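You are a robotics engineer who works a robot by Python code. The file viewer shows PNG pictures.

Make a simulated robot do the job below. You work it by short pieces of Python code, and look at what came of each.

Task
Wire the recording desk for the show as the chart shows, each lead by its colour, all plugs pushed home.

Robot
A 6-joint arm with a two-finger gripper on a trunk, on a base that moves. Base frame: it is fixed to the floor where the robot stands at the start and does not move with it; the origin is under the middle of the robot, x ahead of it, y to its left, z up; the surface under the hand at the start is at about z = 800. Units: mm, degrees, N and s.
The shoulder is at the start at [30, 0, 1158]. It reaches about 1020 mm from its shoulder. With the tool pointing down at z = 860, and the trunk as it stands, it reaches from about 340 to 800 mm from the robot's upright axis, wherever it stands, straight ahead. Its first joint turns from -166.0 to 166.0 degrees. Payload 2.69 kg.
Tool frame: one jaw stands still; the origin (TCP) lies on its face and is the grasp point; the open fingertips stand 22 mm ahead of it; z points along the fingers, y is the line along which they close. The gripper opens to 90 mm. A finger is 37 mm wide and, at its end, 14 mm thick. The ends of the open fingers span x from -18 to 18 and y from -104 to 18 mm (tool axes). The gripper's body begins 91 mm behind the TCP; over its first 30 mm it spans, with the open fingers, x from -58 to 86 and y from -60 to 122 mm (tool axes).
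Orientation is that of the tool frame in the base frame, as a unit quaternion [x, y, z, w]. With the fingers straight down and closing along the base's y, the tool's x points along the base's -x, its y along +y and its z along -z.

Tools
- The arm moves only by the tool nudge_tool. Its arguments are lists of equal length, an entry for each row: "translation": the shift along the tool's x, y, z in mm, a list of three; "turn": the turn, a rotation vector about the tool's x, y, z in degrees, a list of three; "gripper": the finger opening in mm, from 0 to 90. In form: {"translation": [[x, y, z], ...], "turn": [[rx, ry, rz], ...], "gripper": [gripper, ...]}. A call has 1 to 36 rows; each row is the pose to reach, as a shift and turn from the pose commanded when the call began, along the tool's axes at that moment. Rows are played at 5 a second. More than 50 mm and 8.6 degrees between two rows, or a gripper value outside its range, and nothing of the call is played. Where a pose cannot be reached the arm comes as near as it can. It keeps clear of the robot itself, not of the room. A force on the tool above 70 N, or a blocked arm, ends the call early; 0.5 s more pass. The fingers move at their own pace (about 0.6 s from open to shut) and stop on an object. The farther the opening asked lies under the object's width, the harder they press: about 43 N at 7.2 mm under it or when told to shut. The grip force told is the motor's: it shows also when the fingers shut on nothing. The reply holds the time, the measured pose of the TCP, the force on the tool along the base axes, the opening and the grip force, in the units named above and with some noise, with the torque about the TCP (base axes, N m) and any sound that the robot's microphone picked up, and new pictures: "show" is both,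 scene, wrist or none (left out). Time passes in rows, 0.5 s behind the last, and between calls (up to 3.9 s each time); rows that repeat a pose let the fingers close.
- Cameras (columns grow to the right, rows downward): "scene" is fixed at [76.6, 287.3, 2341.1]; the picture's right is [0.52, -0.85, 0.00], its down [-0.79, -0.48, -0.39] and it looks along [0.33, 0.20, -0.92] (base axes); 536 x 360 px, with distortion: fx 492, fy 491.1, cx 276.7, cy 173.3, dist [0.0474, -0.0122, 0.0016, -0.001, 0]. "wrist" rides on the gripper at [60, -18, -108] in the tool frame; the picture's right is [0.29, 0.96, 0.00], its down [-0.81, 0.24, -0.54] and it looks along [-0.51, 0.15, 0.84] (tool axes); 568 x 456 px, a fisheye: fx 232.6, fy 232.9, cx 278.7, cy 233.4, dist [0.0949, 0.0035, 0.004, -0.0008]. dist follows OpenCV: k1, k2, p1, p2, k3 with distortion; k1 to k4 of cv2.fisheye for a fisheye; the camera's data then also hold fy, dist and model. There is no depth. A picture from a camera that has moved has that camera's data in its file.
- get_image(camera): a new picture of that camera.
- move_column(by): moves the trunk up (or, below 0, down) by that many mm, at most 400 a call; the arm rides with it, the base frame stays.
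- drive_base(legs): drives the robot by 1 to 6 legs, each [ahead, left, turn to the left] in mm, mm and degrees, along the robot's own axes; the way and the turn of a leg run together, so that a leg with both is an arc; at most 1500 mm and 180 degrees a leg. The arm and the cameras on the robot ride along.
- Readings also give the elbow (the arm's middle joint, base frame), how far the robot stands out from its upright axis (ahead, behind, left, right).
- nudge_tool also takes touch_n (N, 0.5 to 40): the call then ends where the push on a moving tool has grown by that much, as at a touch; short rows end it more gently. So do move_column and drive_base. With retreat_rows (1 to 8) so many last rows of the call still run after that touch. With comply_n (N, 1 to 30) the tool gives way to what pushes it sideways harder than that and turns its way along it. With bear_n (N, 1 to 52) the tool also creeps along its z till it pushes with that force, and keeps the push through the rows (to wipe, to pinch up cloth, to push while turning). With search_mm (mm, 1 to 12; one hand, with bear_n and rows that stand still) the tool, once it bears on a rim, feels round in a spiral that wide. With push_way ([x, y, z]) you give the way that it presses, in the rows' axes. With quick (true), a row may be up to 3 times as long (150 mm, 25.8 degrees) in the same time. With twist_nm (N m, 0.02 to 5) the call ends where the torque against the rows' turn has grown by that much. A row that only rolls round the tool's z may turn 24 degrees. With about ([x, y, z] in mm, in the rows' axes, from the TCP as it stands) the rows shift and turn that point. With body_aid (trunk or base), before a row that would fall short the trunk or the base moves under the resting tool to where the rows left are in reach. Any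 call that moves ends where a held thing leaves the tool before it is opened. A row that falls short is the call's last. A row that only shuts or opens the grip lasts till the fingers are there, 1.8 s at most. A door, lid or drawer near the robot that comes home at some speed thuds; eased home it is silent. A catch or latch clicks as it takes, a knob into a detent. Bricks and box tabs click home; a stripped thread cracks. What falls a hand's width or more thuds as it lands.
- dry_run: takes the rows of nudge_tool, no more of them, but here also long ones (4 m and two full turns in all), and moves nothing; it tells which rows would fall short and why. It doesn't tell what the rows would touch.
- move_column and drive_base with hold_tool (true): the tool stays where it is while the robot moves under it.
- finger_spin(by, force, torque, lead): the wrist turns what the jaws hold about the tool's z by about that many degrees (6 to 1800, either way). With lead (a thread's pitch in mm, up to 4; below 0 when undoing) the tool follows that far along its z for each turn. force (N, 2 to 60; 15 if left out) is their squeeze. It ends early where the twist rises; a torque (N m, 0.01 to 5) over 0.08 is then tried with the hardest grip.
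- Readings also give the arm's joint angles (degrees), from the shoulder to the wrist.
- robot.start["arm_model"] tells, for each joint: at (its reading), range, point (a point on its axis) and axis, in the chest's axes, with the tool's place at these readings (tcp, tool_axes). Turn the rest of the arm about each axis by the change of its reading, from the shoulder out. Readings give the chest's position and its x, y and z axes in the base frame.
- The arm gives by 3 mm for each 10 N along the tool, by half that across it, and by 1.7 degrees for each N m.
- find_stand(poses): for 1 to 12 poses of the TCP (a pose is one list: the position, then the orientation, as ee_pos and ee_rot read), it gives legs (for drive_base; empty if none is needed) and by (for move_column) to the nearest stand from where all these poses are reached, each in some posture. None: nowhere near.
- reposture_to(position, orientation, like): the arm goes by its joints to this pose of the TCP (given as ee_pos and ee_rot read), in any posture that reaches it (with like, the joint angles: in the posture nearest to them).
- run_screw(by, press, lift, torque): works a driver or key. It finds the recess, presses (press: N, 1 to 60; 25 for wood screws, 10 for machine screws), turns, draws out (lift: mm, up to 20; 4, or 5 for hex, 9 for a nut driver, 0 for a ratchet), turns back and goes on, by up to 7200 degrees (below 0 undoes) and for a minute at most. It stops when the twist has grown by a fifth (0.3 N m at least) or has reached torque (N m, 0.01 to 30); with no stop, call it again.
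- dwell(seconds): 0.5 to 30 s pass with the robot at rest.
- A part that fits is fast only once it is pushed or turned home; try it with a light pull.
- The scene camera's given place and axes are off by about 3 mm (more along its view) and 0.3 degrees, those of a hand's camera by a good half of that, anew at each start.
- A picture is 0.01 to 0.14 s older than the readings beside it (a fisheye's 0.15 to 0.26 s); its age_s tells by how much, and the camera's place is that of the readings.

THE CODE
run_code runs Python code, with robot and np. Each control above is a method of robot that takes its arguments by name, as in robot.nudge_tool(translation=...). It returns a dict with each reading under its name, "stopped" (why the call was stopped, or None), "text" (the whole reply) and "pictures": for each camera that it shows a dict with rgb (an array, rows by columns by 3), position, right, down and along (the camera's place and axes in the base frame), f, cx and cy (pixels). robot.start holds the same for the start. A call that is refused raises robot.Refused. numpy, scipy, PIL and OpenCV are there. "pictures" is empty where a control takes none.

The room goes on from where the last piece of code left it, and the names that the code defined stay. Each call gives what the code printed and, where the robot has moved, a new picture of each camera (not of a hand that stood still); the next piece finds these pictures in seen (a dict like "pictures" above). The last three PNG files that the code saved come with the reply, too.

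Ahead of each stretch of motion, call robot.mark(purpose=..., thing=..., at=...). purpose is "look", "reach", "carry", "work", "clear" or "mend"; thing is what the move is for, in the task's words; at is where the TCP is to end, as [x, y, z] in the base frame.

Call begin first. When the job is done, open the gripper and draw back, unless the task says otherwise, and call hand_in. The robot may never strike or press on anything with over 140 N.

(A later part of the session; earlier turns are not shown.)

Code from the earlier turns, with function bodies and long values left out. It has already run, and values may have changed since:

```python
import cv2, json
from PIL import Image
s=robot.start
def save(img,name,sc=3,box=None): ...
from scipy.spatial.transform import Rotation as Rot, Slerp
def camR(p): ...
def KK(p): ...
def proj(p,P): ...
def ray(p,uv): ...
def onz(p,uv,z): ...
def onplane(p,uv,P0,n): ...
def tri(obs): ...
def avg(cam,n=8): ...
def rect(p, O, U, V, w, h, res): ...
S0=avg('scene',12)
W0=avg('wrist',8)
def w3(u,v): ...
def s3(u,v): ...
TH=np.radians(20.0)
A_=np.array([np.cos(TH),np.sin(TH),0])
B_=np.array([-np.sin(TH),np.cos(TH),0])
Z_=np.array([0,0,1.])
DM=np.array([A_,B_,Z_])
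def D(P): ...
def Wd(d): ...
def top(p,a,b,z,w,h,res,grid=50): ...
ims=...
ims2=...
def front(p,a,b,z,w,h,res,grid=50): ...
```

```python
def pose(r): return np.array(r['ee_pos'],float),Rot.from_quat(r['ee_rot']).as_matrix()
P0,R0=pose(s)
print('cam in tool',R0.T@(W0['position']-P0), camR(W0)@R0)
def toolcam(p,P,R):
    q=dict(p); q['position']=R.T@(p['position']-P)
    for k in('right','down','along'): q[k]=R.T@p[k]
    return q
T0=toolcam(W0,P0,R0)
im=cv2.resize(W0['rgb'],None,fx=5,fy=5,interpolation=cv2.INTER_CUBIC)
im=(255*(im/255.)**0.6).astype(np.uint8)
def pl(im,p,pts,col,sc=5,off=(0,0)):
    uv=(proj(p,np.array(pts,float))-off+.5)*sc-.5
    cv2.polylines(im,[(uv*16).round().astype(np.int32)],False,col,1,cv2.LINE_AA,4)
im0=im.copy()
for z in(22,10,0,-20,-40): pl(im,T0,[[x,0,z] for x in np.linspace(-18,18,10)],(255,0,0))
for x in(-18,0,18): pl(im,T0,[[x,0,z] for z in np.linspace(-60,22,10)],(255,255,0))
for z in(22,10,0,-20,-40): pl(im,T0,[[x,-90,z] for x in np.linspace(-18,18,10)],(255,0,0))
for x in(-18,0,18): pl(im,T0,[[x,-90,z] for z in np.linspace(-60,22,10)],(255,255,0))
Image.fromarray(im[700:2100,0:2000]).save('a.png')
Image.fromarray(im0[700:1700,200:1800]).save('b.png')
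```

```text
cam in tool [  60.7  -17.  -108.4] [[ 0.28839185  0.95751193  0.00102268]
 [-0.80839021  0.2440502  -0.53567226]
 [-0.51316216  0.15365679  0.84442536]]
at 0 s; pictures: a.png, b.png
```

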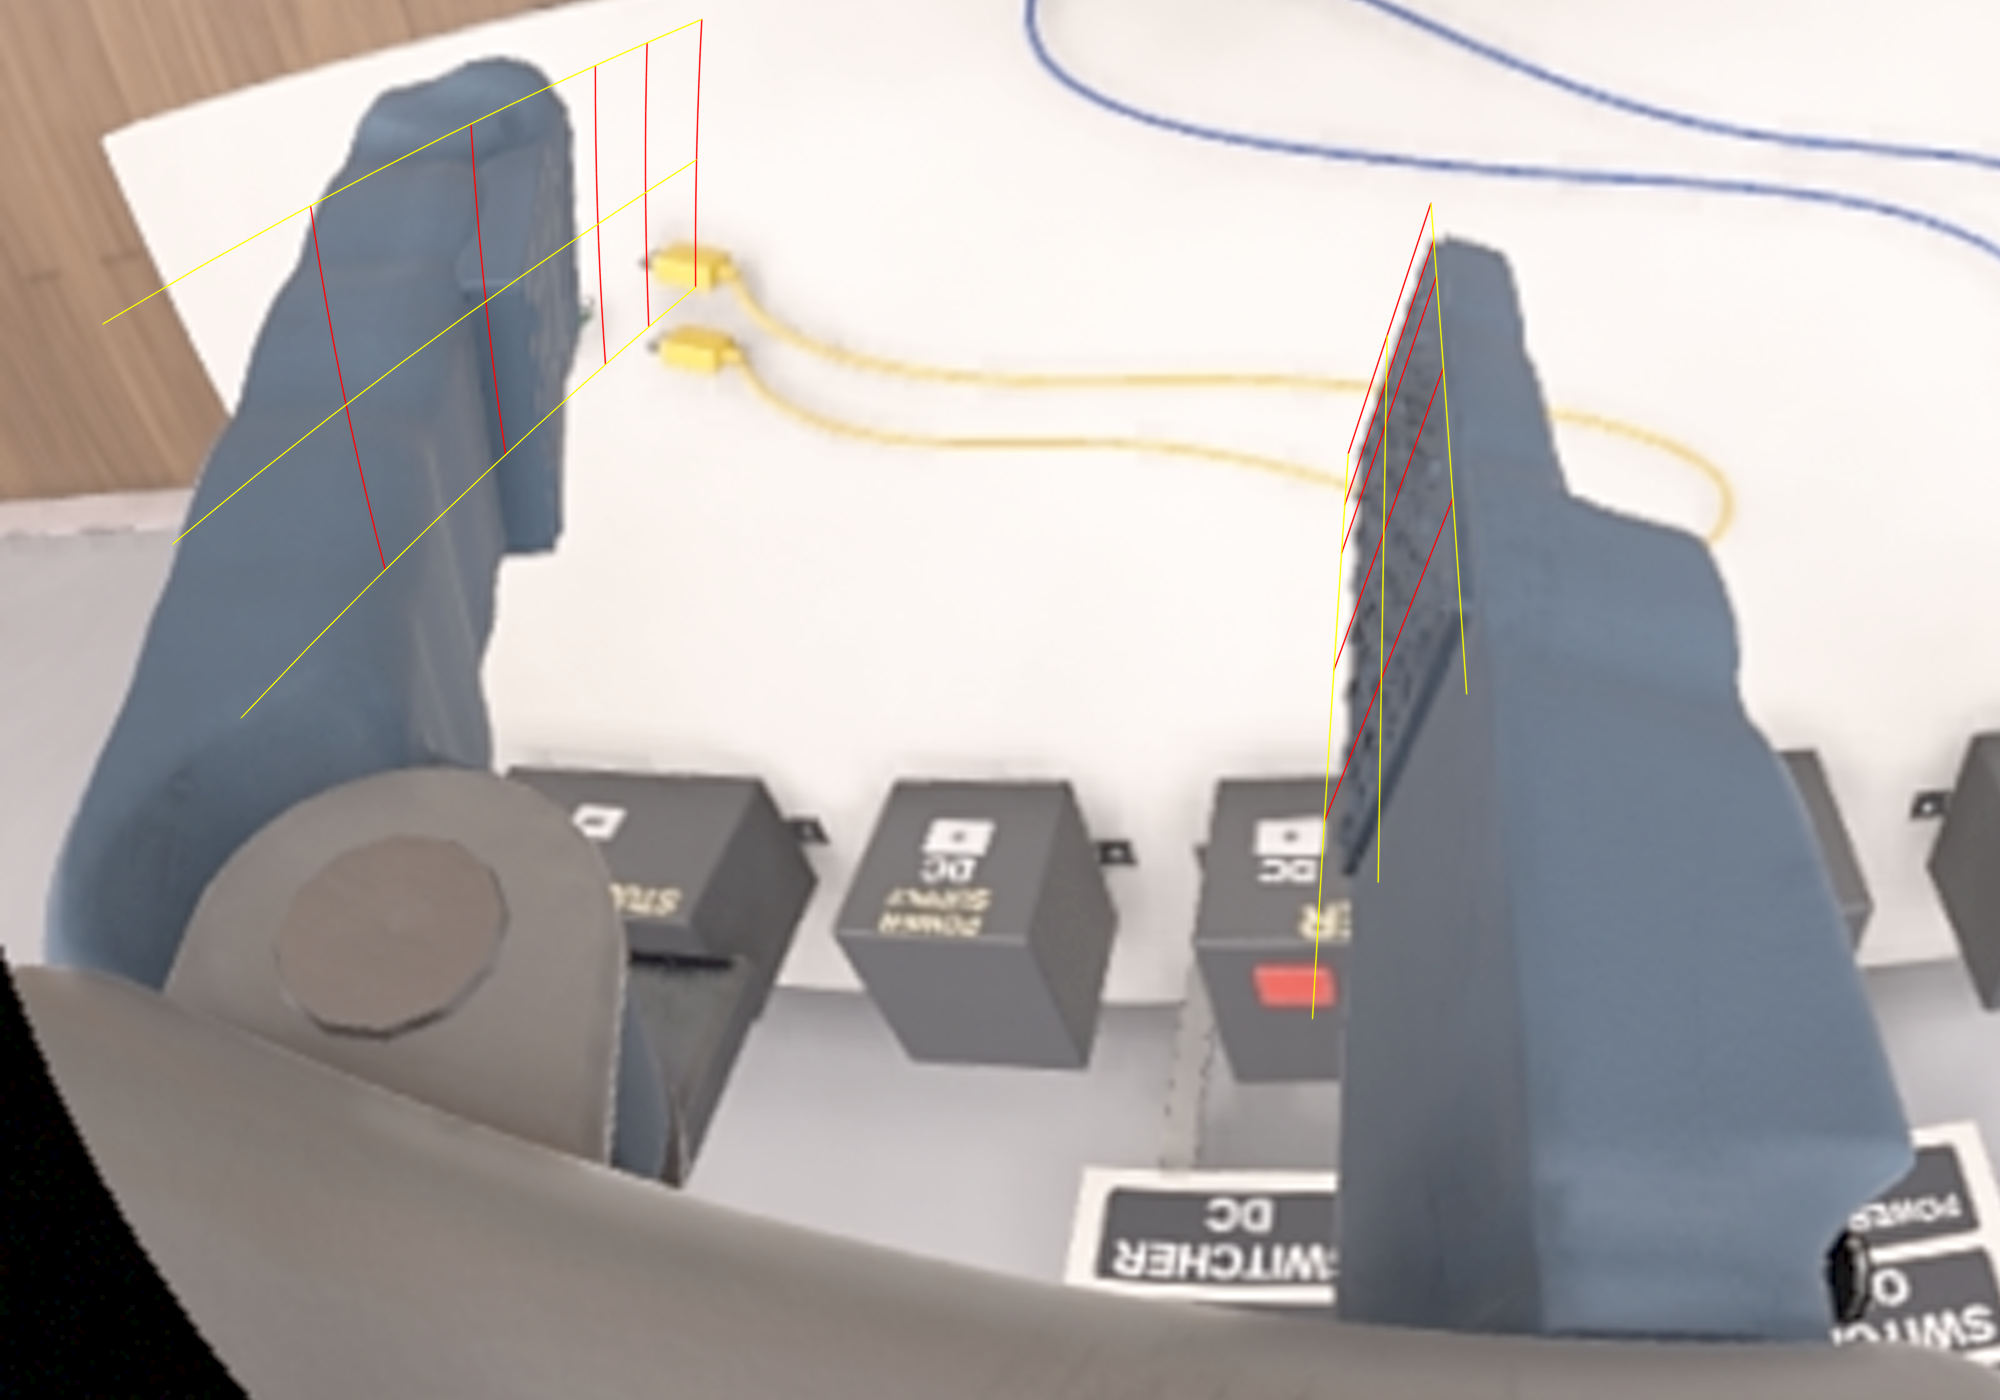

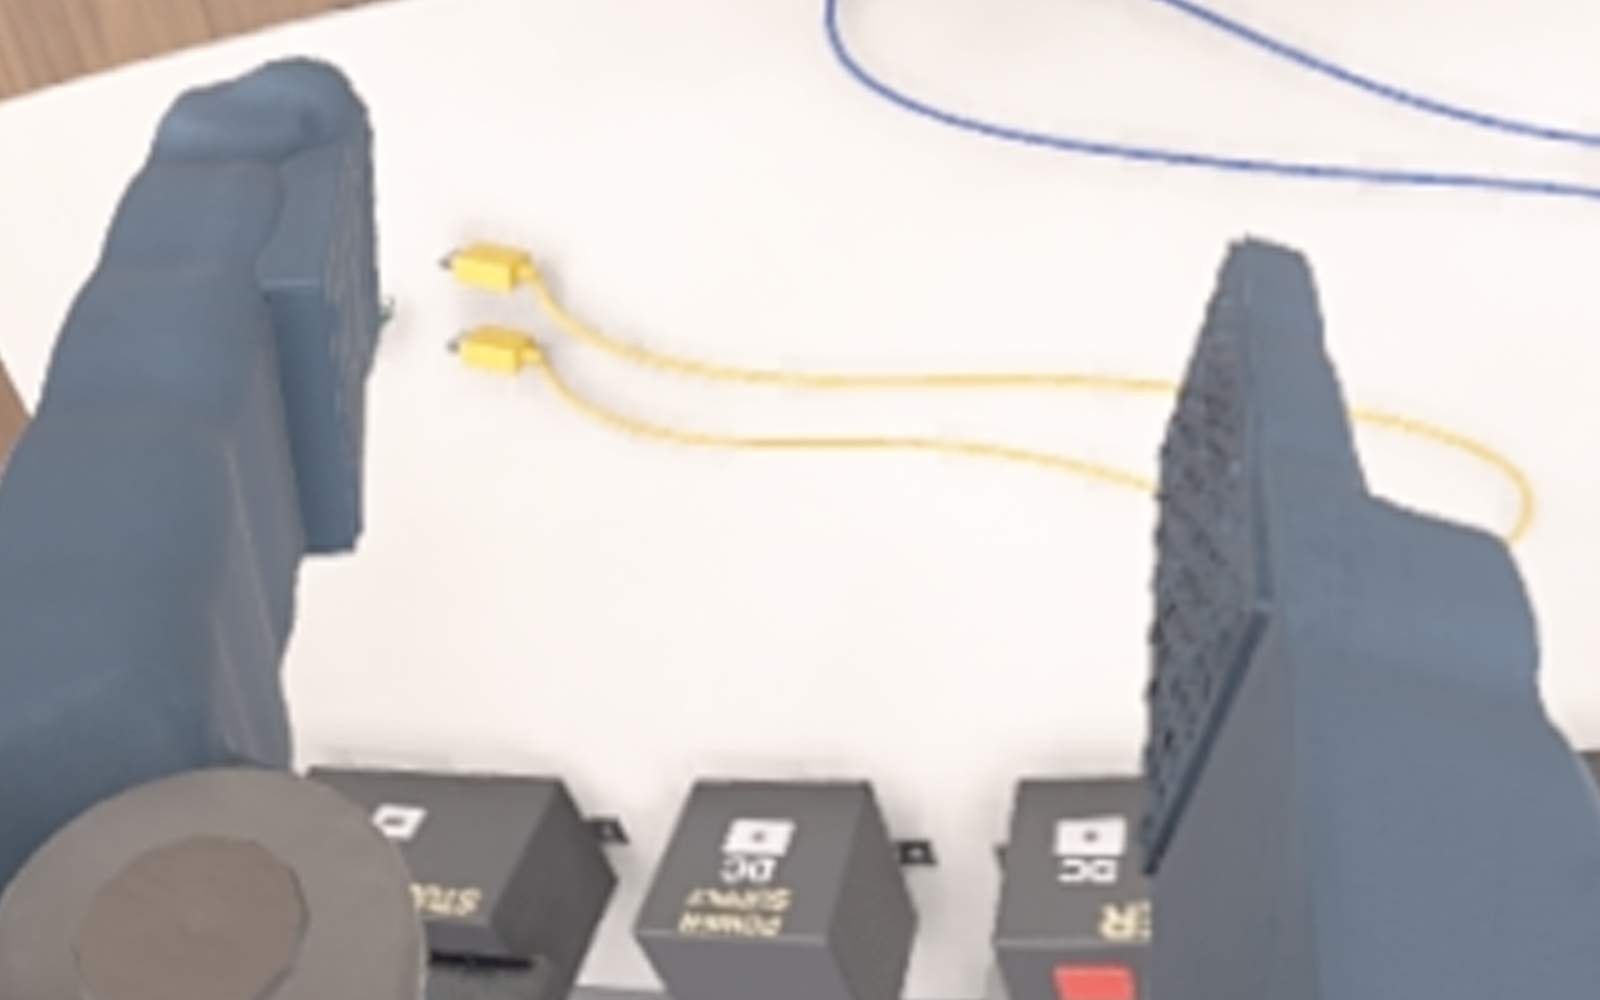

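```python
from scipy.interpolate import PchipInterpolator, CubicSpline
last=robot.get_image(camera='wrist'); print(last.keys()); print(last['text'])
last=s
def Rt(yaw,pitch=0,roll=0):
    # yaw: plug direction (-tool x) in desk frame; roll about plug direction, pitch about left axis
    Rz=Rot.from_euler('z',np.degrees(TH)+yaw,degrees=True).as_matrix()
    return Rz@Rot.from_euler('x',roll,degrees=True).as_matrix()@Rot.from_euler('y',pitch,degrees=True).as_matrix()@np.diag([-1.,1,-1])
def ypr(R):
    M=DM@R@np.diag([-1.,1,-1]); e=Rot.from_matrix(M).as_euler('ZXY',degrees=True); return np.array([e[0],e[2],e[1]])
def show(r):
    P,R=pose(r)
    print('t',r['time'],'desk',D(P).round(1),'ypr',ypr(R).round(2),'F',D(r['wrist_force']).round(1),'T',D(r['ft_torque']).round(2),'open',r['opening'],r['grip_force'],'stop',r['stopped'],'J',r['joint angles'])
    ex=[l for l in r['text'].split('\n') if l.split(':')[0] not in s]
    if ex: print('   ',ex)
def chaikin(pts,rad):
    out=[pts[0]]
    for i in range(1,len(pts)-1):
        a,b,c=pts[i-1],pts[i],pts[i+1]
        la=np.linalg.norm(a-b); lc=np.linalg.norm(c-b)
        p=b+(a-b)*min(rad/la,.5); q=b+(c-b)*min(rad/lc,.5)
        for t in np.linspace(0,1,12): out.append((1-t)**2*p+2*t*(1-t)*b+t*t*q)
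    out.append(pts[-1]); return np.array(out)
grip_cmd=90.
def plan(wps,o,g=None,step=40,astep=7,rad=60,rot=(0,1),gr=(0,1),nmin=3):
    P,R=pose(last); pts=chaikin([D(P)]+[np.array(w,float) for w in wps],rad)
    L=np.r_[0,np.cumsum(np.linalg.norm(np.diff(pts,axis=0),axis=1)+1e-9)]
    o0=ypr(R); o=np.array(o,float) if np.ndim(o) else np.array([o,0,0.])
    g=grip_cmd if g is None else g
    ss=np.linspace(0,1,600)
    def st(u):
        p=np.stack([np.interp(u*L[-1],L,pts[:,k]) for k in range(3)],-1)
        w=np.clip((u-rot[0])/(rot[1]-rot[0]),0,1); 
        if rot!=(0,1): w=.5*w+.5*w*w*(3-2*w)
        return p,o0+w[:,None]*(o-o0),grip_cmd+np.clip((u-gr[0])/(gr[1]-gr[0]),0,1)*(g-grip_cmd)
    p,oo,_=st(ss)
    c=np.r_[0,np.cumsum(np.maximum(np.linalg.norm(np.diff(p,axis=0),axis=1)/step,np.linalg.norm(np.diff(oo,axis=0),axis=1)/astep)+1e-9)]
    n=max(nmin,int(np.ceil(c[-1]))+3)
    v=np.minimum(1,np.minimum(np.arange(1,n+1),np.arange(n,0,-1))/3.5); u=np.interp(np.cumsum(v)/v.sum()*c[-1],c,ss)
    p,oo,gg=st(u)
    return dict(translation=[(R.T@(Wd(q)-P)).round(3).tolist() for q in p],turn=[Rot.from_matrix(R.T@Rt(*e)).as_rotvec(degrees=True).round(3).tolist() for e in oo],gripper=[round(float(x),2) for x in gg])
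LOG=[]
def run(rows,**kw):
    global last,grip_cmd
    last=robot.nudge_tool(**rows,**kw); grip_cmd=rows['gripper'][-1]; LOG.append(last); show(last); return last
def mark(purpose,thing,d): robot.mark(purpose=purpose,thing=thing,at=Wd(d).round(1).tolist())
for n,b in [('y1',(1286,737)),('y2',(1290,787))]: print(n,D(onz(W0,w3(*b),812)))
rows=plan([[600,62,885]],-101,45)
print(len(rows['gripper'])); print(robot.dry_run(**rows)['text'])
show(s)
```

```text
dict_keys(['stopped', 'text', 'taken', 'pictures'])
taken
y1 [608.68030522  44.86263364 812.        ]
y2 [569.55387437  56.20278175 812.        ]
15
every row is in reach
t 0.0 desk [ 481.9  362.7 1128.7] ypr [-20.   0.   0.] F [-0.4 -0.6  0.1] T [-0.01 -0.02  0.  ] open 90.0 0.0 stop None J [-59.5, 28.6, 0.0, 87.1, 0.0, 64.2, 59.5]
at 0 s; pictures: scene, wrist
```

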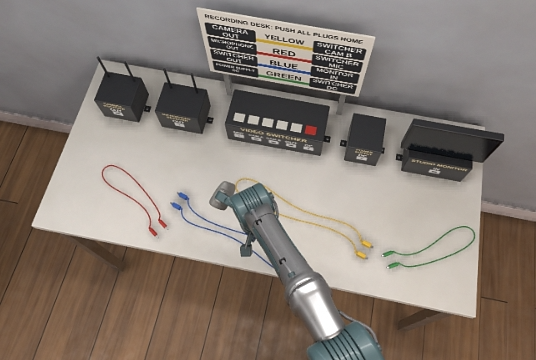

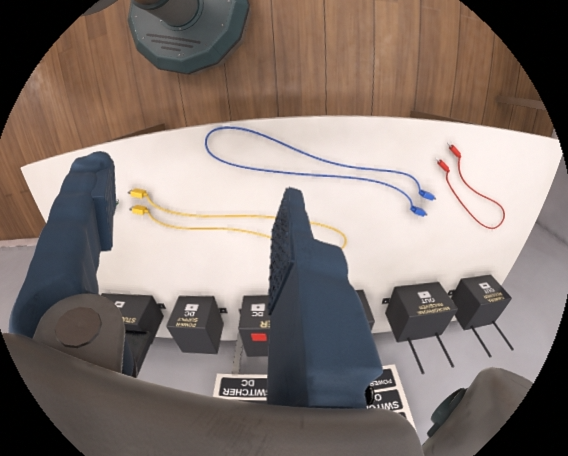

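```python
tgt=[627,52,868]
mark('reach','first plug of the yellow lead',tgt)
run(plan([[620,62,910],tgt],-104,55))
W1=avg('wrist',12); r1=last
print(toolcam(W1,*pose(last))['position'])
save(W1['rgb'][::-1,::-1].copy(),'a.png',3)
Image.fromarray(top(W1,595,50,811,140,120,.125,10)).save('b.png')
```

```text
t 4.6 desk [627.9  50.  868.8] ypr [-1.0384e+02 -9.0000e-02  8.0000e-02] F [ 0.1  0.5 -0.2] T [ 0.02 -0.01 -0.02] open 54.0 0.0 stop None J [-25.8, 50.8, 0.0, 91.9, -0.1, 37.0, 109.7]
    ["joints allow a turn about the tool's z of: [60.0, -280.0]"]
[  60.71639312  -18.72977232 -108.41561343]
at 5 s; pictures: scene, wrist, a.png, b.png
```

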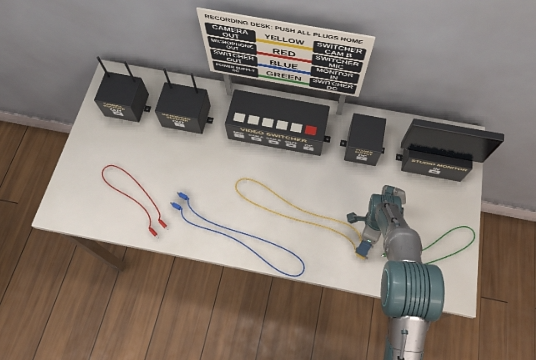

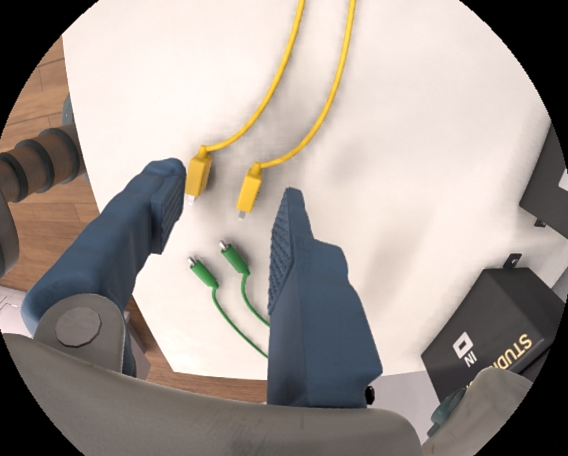

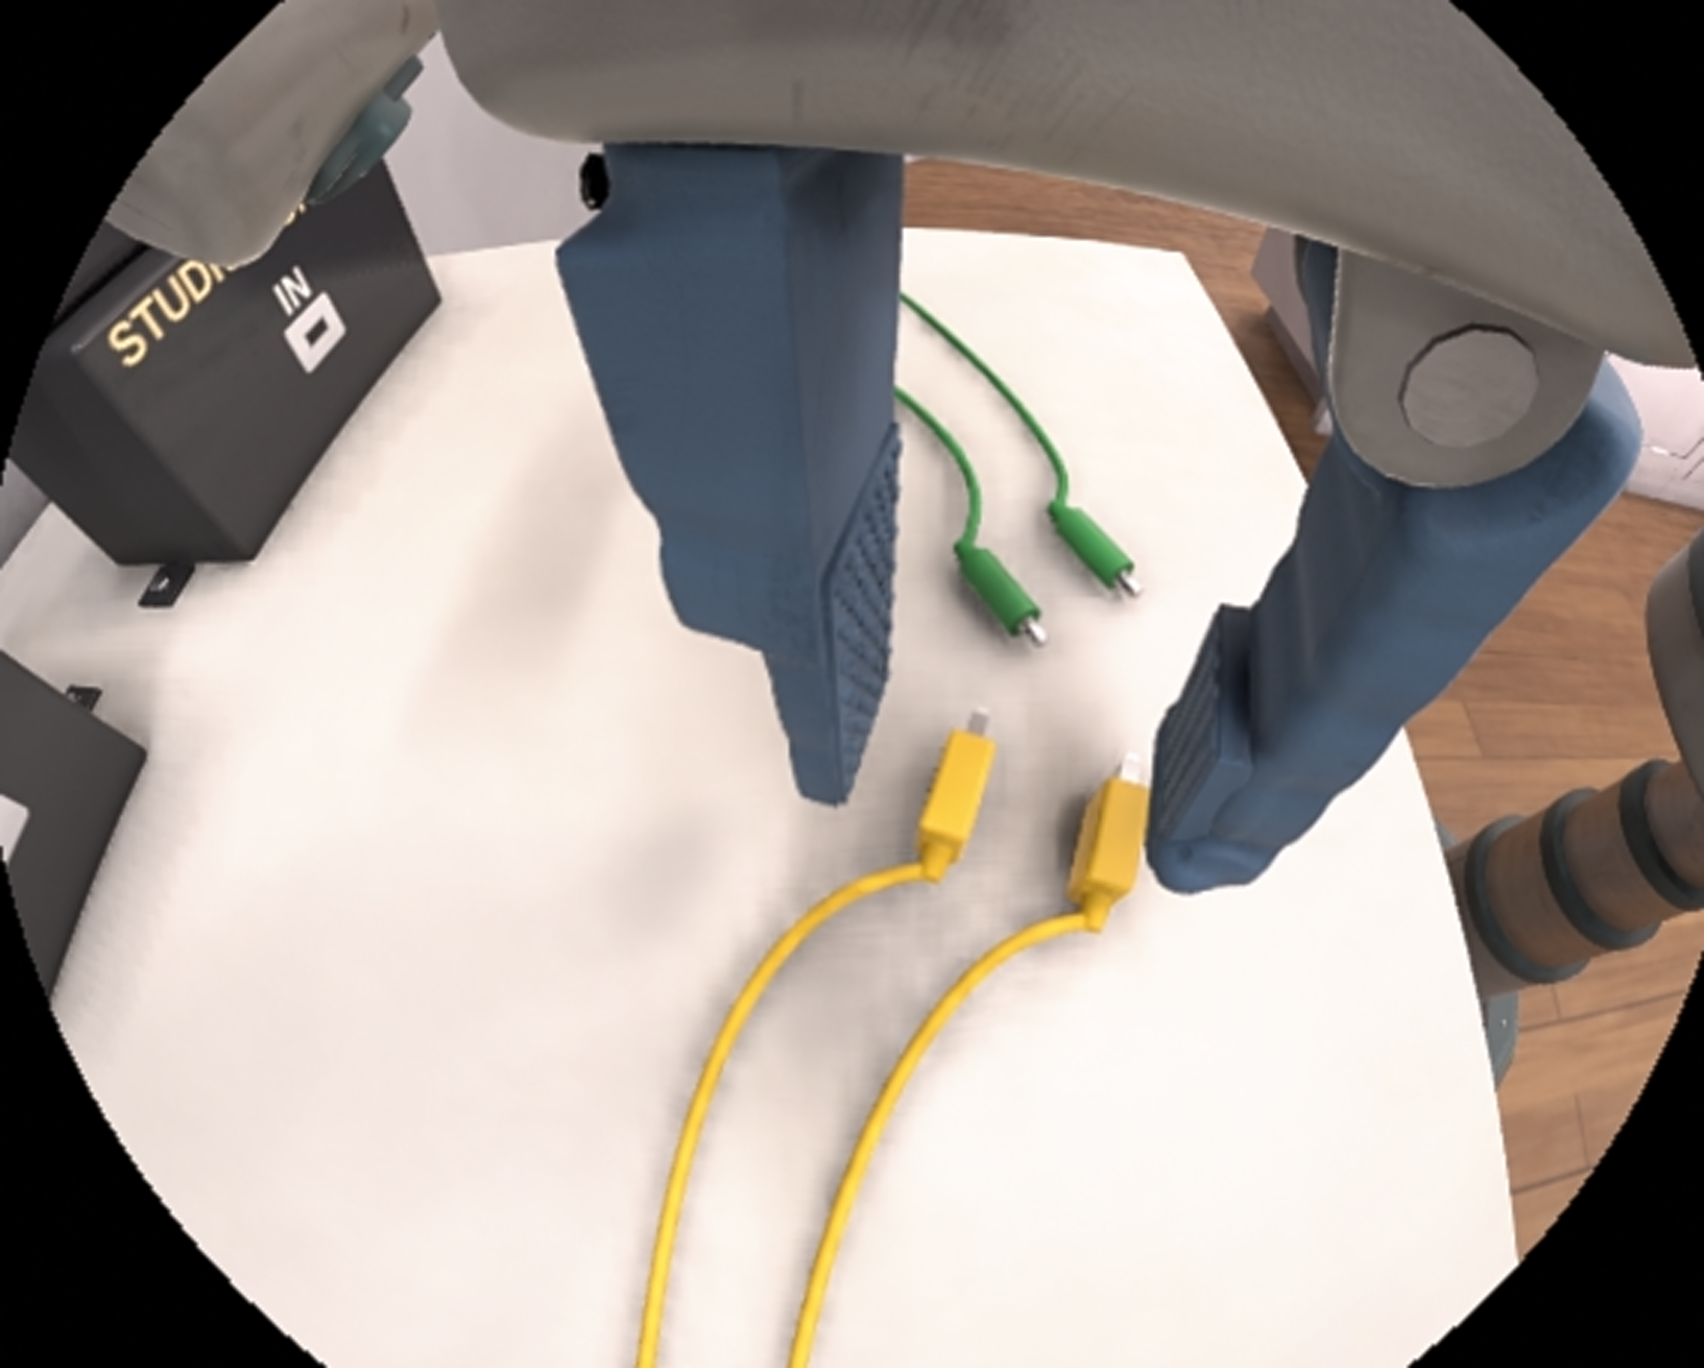

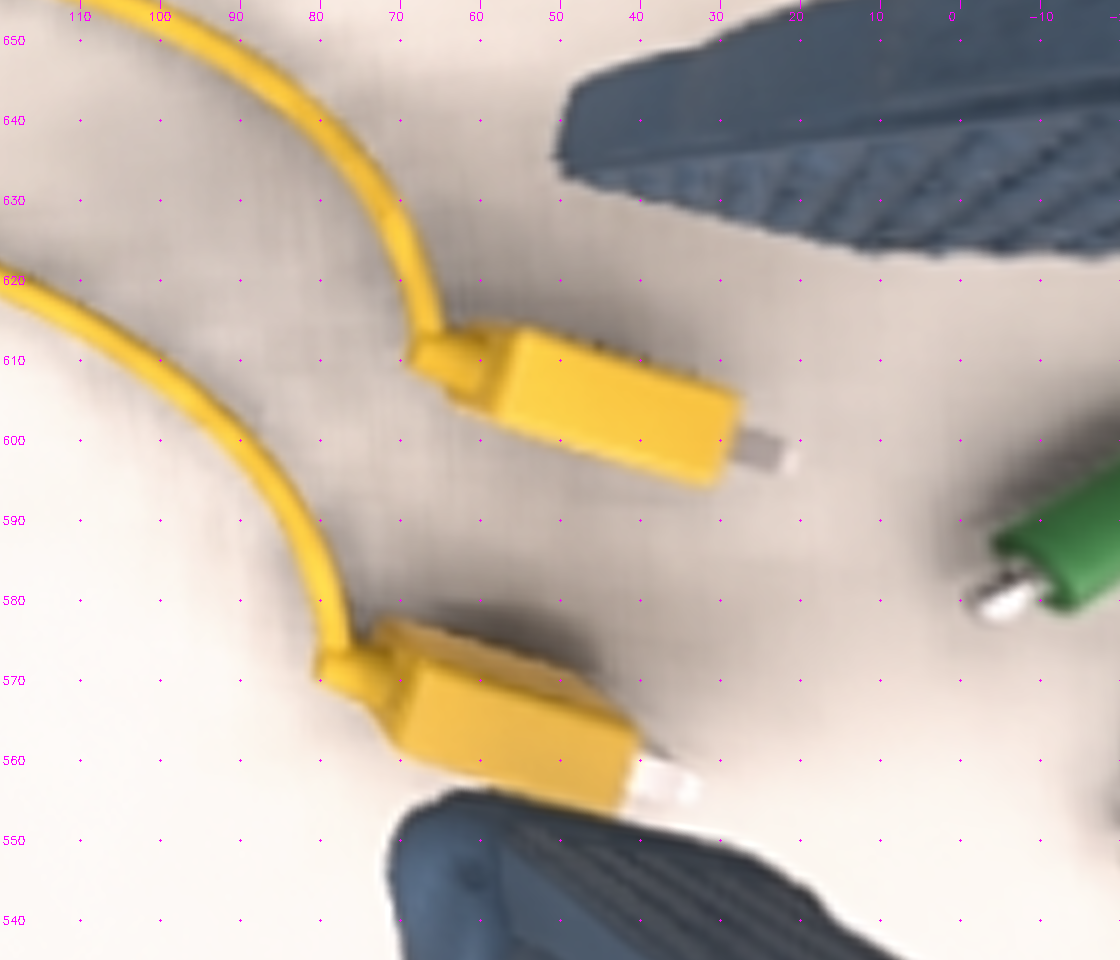

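```python
W1=avg('wrist',30); S1=avg('scene',20)
def look(p,P,w,res,up=None,h=None):
    P=Wd(P); d=P-p['position']; d/=np.linalg.norm(d)
    up=Z_ if up is None else Wd(up)
    U=np.cross(d,up); U/=np.linalg.norm(U); V=np.cross(d,U)
    return rect(p,P,U,V,w,h or w,res)
Image.fromarray(np.hstack([look(W1,[606,44,811],56,.07,(1,0,0)),look(W1,[567,56,811],56,.07,(1,0,0))])).save('a.png')
Image.fromarray(np.hstack([front(W1,890,-140,845,70,70,.1,10),cv2.resize(W1['rgb'][325:375,440:490],None,fx=14,fy=14,interpolation=cv2.INTER_NEAREST)])).save('b.png')
def crop(p,P,n,sc,it=cv2.INTER_LANCZOS4):
    u,v=proj(p,Wd(P)).round().astype(int); return cv2.resize(p['rgb'][v-n:v+n,u-n:u+n],None,fx=sc,fy=sc,interpolation=it)
Image.fromarray(np.vstack([np.hstack([crop(W0,[590,50,811],20,16),crop(W0,[632,670,811],20,16)]),np.hstack([crop(S1,[645,668,811],20,16),crop(W1,[567,56,811],32,10,cv2.INTER_NEAREST)])])).save('c.png')
```

```text
at 5 s; pictures: a.png, b.png, c.png
```

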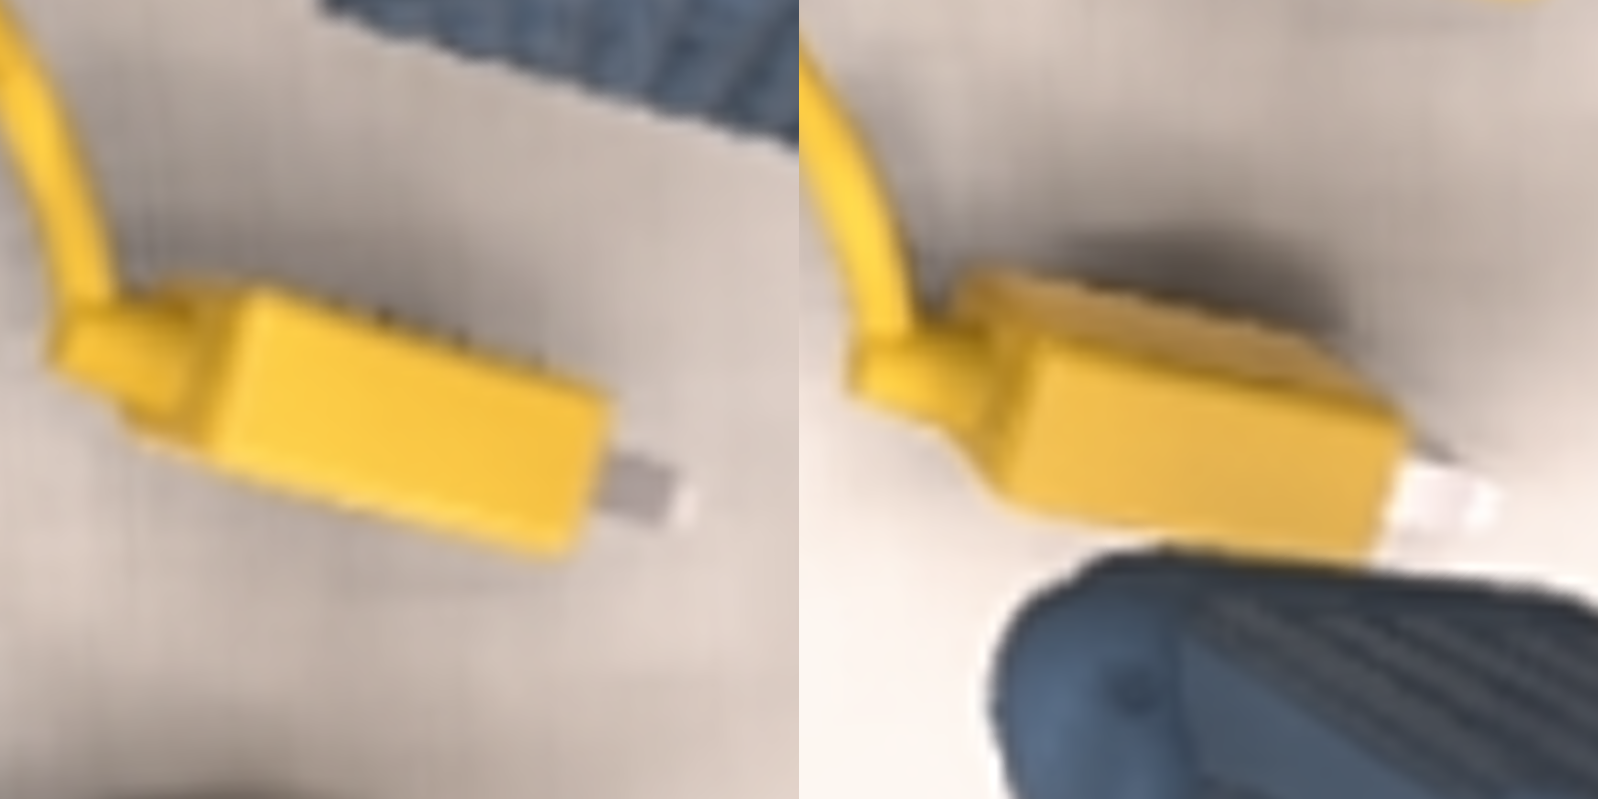

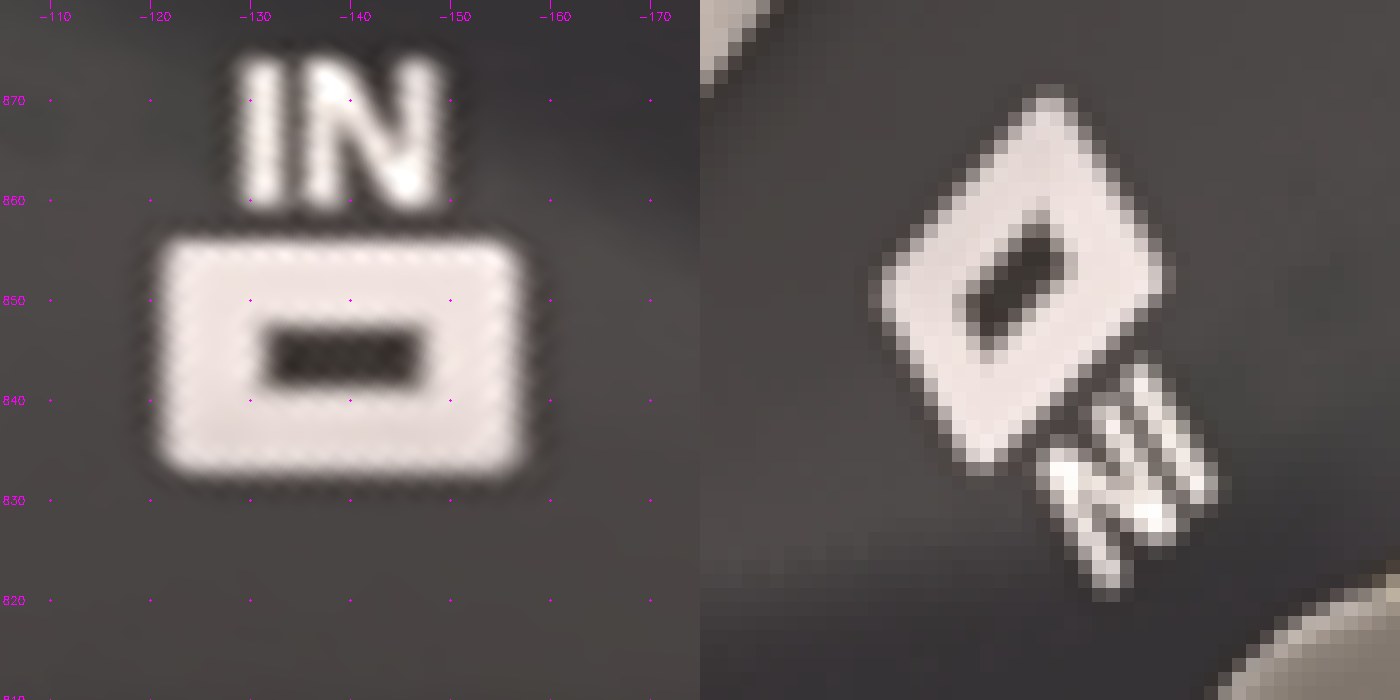

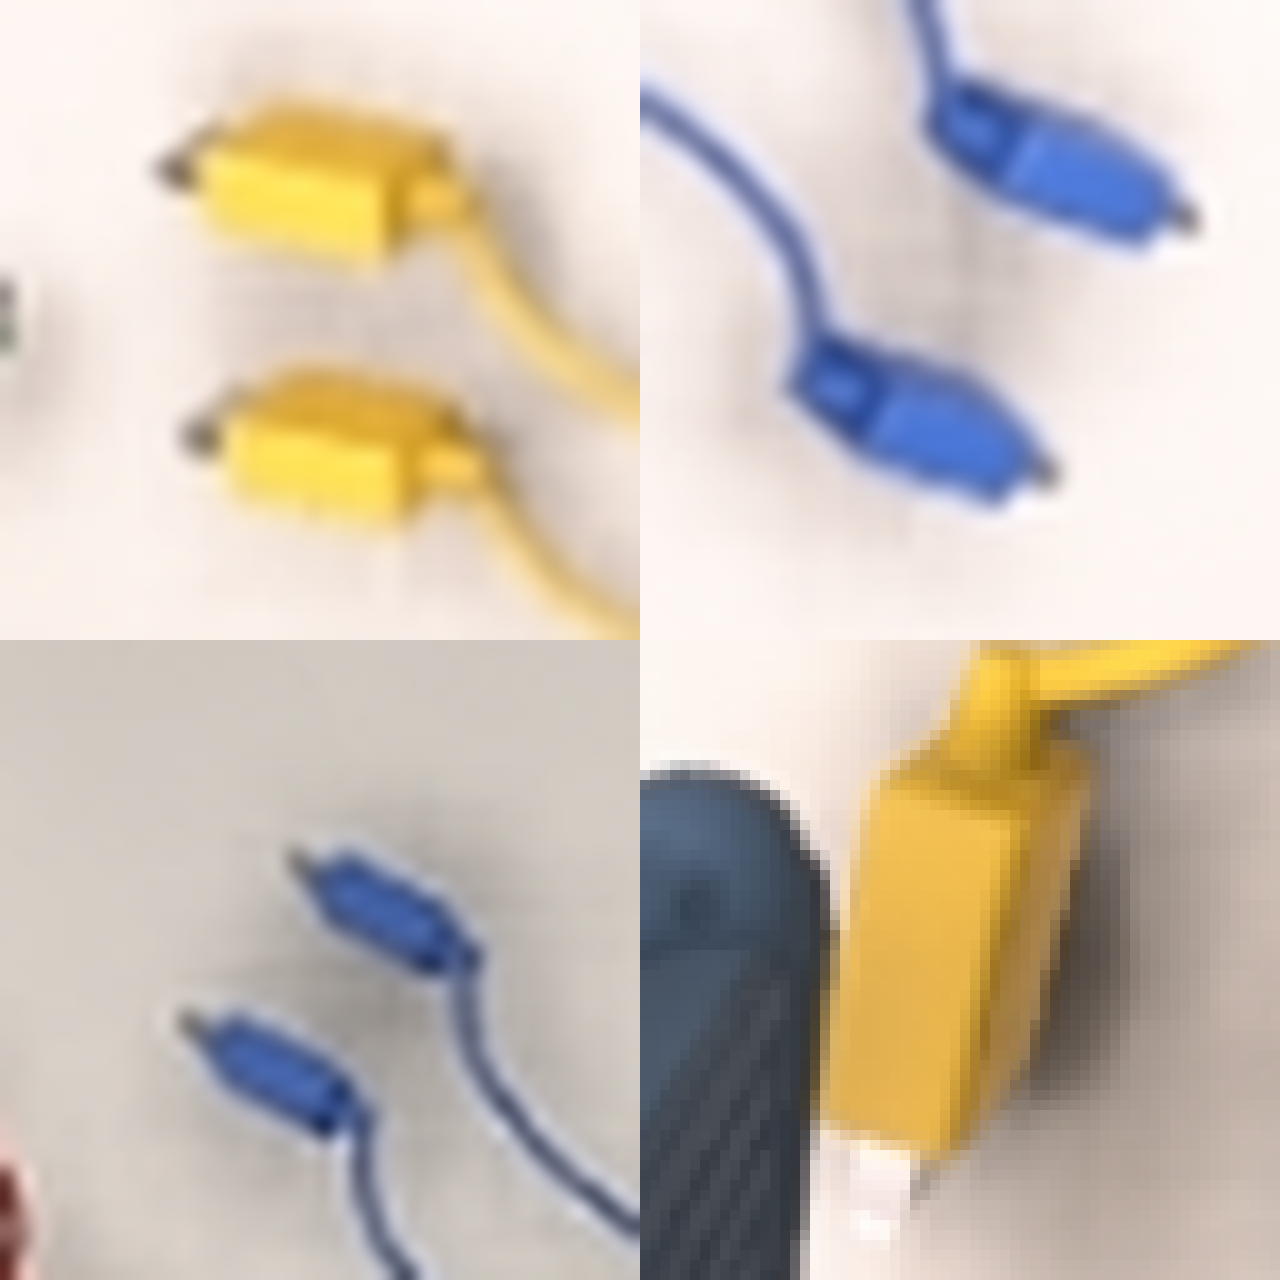

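```python
from scipy.optimize import least_squares
TC=toolcam(W1,*pose(r1)); print(camR(TC))
TC['position']=np.array([60.3,-18.,-108.2])
def sym(a,b):
    f=lambda v: np.r_[proj(TC,[v[0],v[1],v[2]])-a,proj(TC,[-v[0],v[1],v[2]])-b]
    r=least_squares(f,[18,-50,-30]); return r.x.round(1),r.fun.round(1)
print(sym(w3(1392,778),w3(1368,620)))
print(sym(w3(1215,762),w3(1223,606)))
print('fixed',sym(w3(833,582),w3(899,427)))
for x in(20,25,30): print('pivot',onplane(TC,w3(1470,387),[x,0,0],[1,0,0]).round(1))
for x in(10,14,18): print('padtip',onplane(TC,w3(1165,838),[x,0,0],[1,0,0]).round(1),onplane(TC,w3(1364,860),[x,0,0],[1,0,0]).round(1),'fixed tip',onplane(TC,w3(843,802),[x,0,0],[1,0,0]).round(1),onplane(TC,w3(803,795),[x,0,0],[1,0,0]).round(1))
g=lambda im:(255*(im/255.)**0.55).astype(np.uint8)
Image.fromarray(np.vstack([cv2.resize(g(w['rgb'][140:280,40:360]),None,fx=5.5,fy=5.5,interpolation=cv2.INTER_LANCZOS4) for w in(W0,W1)])).save('a.png')
print('monitor socket',[ (D(x[0]).round(1),x[1]) for x in[tri([(W0,proj(W0,Wd([890,-139,843.5]))),(W1,proj(W1,Wd([890,-139.2,844.3])))])]])
def boxedges(L,Wi,H,x0=0):
    E=[]
    for sy in(-1,1):
        for sz in(-1,1): E.append([[x0-L,sy*Wi/2,sz*H/2],[x0,sy*Wi/2,sz*H/2]])
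    for x in(x0-L,x0):
        for q in(-1,1):
            E.append([[x,q*Wi/2,-H/2],[x,q*Wi/2,H/2]]); E.append([[x,-Wi/2,q*H/2],[x,Wi/2,q*H/2]])
    return np.array(E)
def overlay(p,Pc,E,n,sc,col=(255,0,255)):
    u,v=proj(p,Pc).round().astype(int); im=cv2.resize(p['rgb'][v-n:v+n,u-n:u+n],None,fx=sc,fy=sc,interpolation=cv2.INTER_LANCZOS4)
    for e in E: pl(im,p,e,col,sc,(u-n,v-n))
    return im
def place(E,c,yaw): return Wd(E@Rot.from_euler('z',yaw,degrees=True).as_matrix().T+np.array(c))
def retop(p,a,b,z0,z1): return D(onz(p,proj(p,Wd([a,b,z0])),z1))
for q in[(605.7,27.1),(593.9,30.5),(614.3,54.6),(602.3,58.2),(564.2,39.9),(572.5,67.3),(561.5,70.7)]: print(retop(W1,*q,811,821).round(1))
E=np.concatenate([boxedges(27,11,21),boxedges(9,4.5,14,9)])
c1=retop(W1,599.8,28.8,811,821); c2=retop(W1,558.5,41.5,811,821)
EE=np.concatenate([place(E,[c1[0],c1[1],810.5],-107),place(E,[c2[0],c2[1],810.5],-107)])
Image.fromarray(np.hstack([overlay(W0,Wd([590,50,811]),EE,20,20),overlay(W1,Wd([590,50,811]),EE,50,8)])).save('b.png')
```

```text
[[ 2.88197466e-01  9.57570687e-01 -7.74260795e-04]
 [-8.09982539e-01  2.43346821e-01 -5.33582807e-01]
 [-5.10754841e-01  1.54404350e-01  8.45747473e-01]]
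(array([ 13.2, -74.2, -35.2]), array([ 0.8, -0.1, -0.9,  0.1]))
(array([ 13.4, -52.1, -28.9]), array([-0.8, -0. ,  0.9, -0. ]))
fixed (array([ 14.2,  -0.2, -47.6]), array([ 0.,  0., -0., -0.]))
pivot [ 20.  -43.4 -89.6]
pivot [ 25.  -40.2 -91.9]
pivot [ 30.  -37.1 -94.2]
padtip [ 10.  -58.4   7.1] [ 10.  -92.2  -3.2] fixed tip [10.   2.3 31.7] [10.  11.6 34.5]
padtip [ 14.  -55.2  -2. ] [ 14.  -86.3 -11.5] fixed tip [14.   0.7 20.6] [14.   9.3 23.2]
padtip [ 18.  -52.  -11.2] [ 18.  -80.4 -19.9] fixed tip [18.  -0.9  9.4] [18.   6.9 11.8]
monitor socket [(array([ 887.5, -136.6,  845.5]), [array([-0.06, -0.01]), array([ 0.09, -0.1 ])])]
[606.8  32.3 821. ]
[595.7  35.5 821. ]
[614.9  58.2 821. ]
[603.6  61.5 821. ]
[567.8  44.3 821. ]
[575.6  70.1 821. ]
[565.3  73.3 821. ]
at 5 s; pictures: a.png, b.png
```

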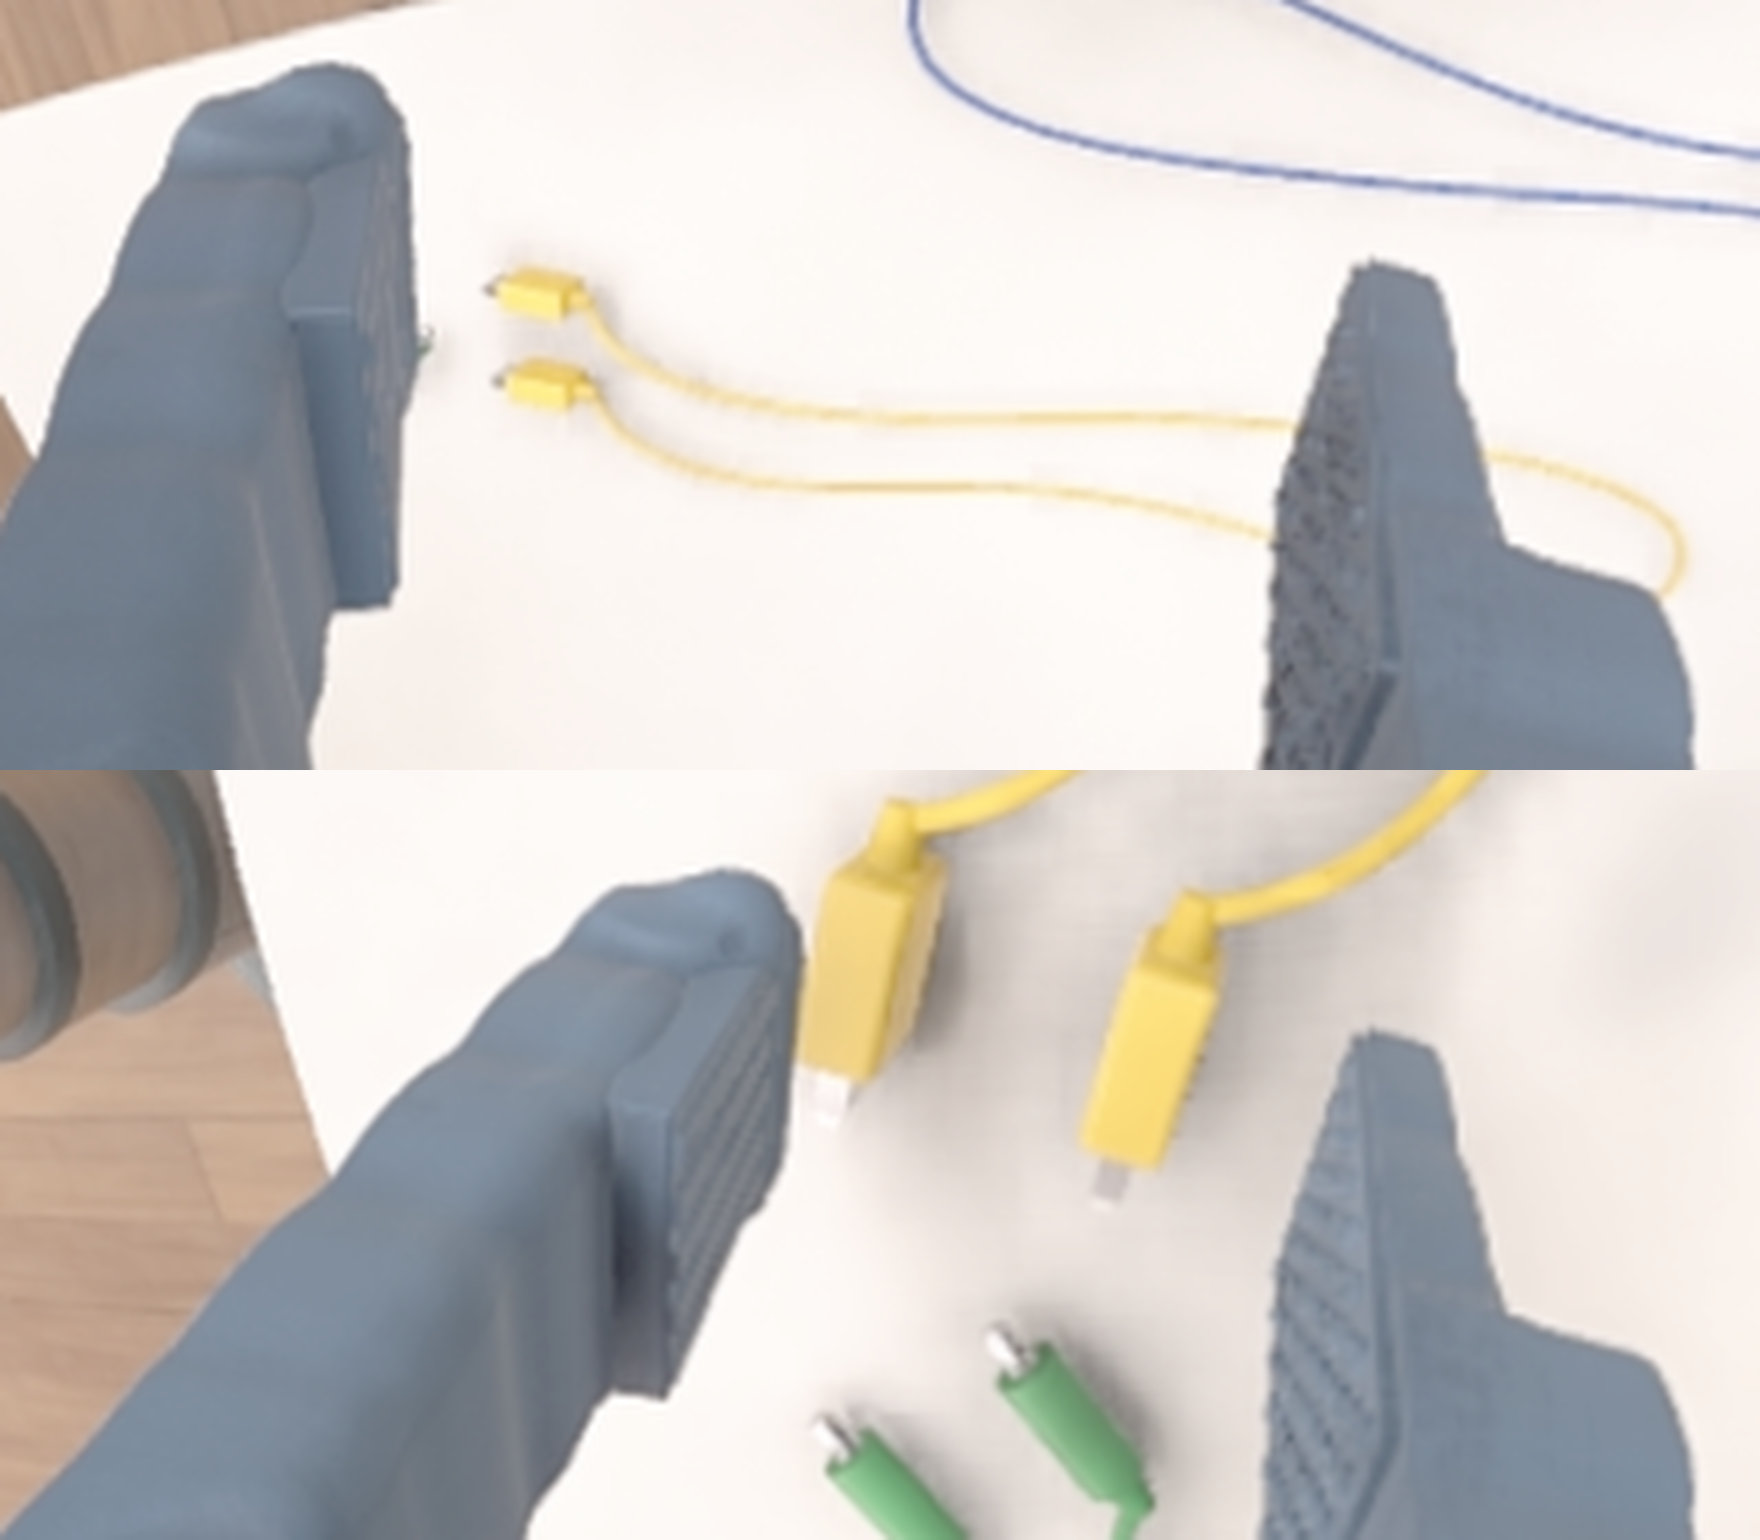

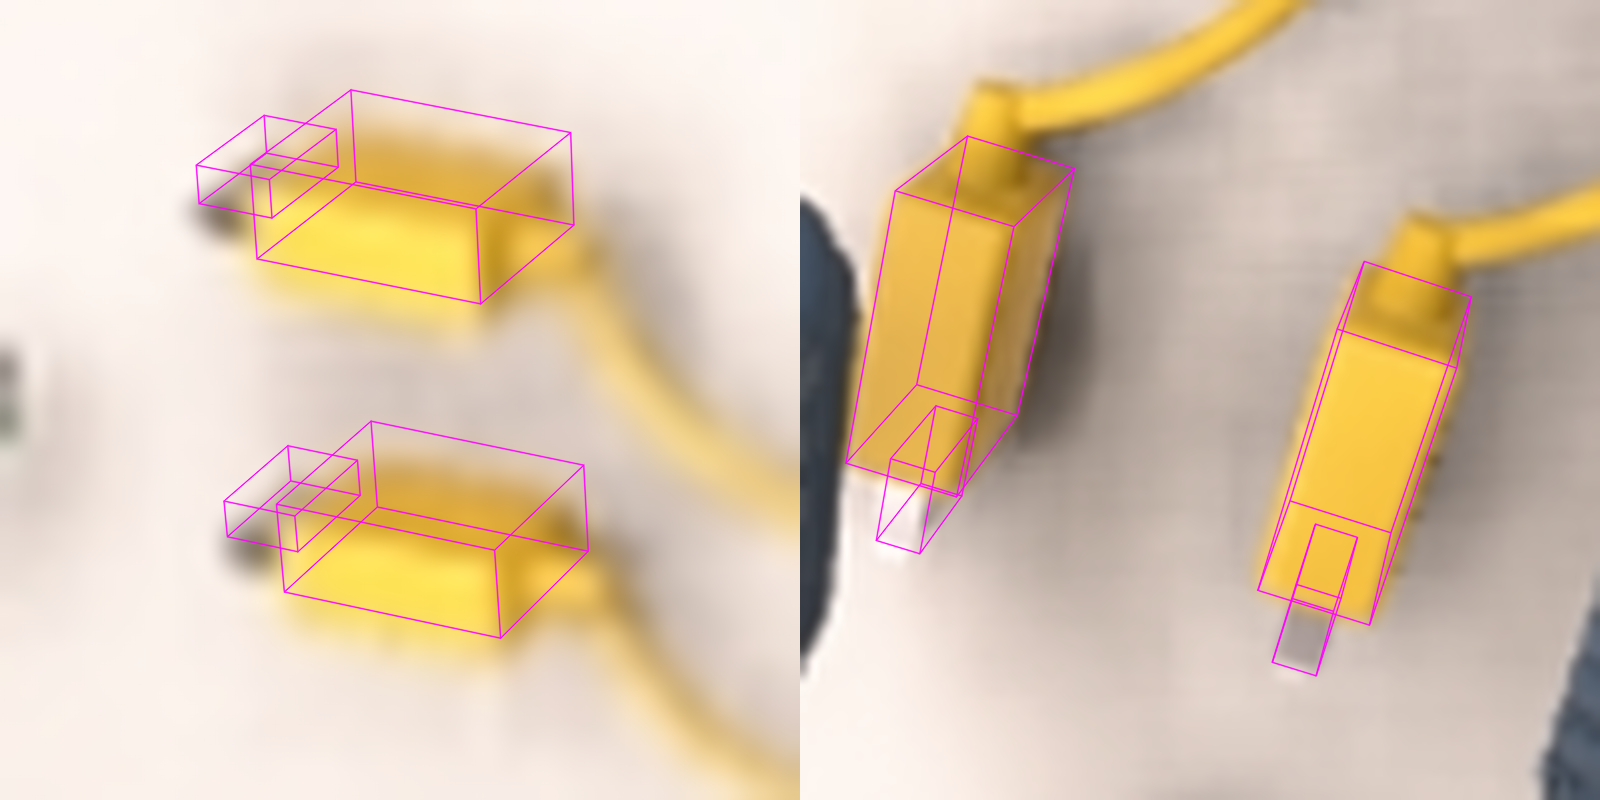

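```python
def side(w,x,res=.2):
    q=dict(TC); q['rgb']=g(w['rgb'])
    im=rect(q,[x,-45,-35],[0,1,0],[0,0,1],160,160,res).copy()
    for y in range(-120,31,10):
        cv2.putText(im,str(y),(int((y+125)/res)-12,12),0,.38,(255,0,0))
        for z in range(-110,41,10): cv2.circle(im,(int((y+125)/res),int((z+115)/res)),1,(255,0,0),-1)
    for z in range(-110,41,10): cv2.putText(im,str(z),(0,int((z+115)/res)+4),0,.38,(255,0,0))
    return im
Image.fromarray(np.vstack([np.hstack([side(w,x) for w in(W0,W1)]) for x in(18.4,13.5)])).save('a.png')
Image.fromarray(np.hstack([crop(S1,[600,50,900],35,12),cv2.resize(g(W1['rgb'][150:234,120:204]),None,fx=10,fy=10,interpolation=cv2.INTER_LANCZOS4)])).save('b.png')
```

```text
at 5 s; pictures: a.png, b.png
```

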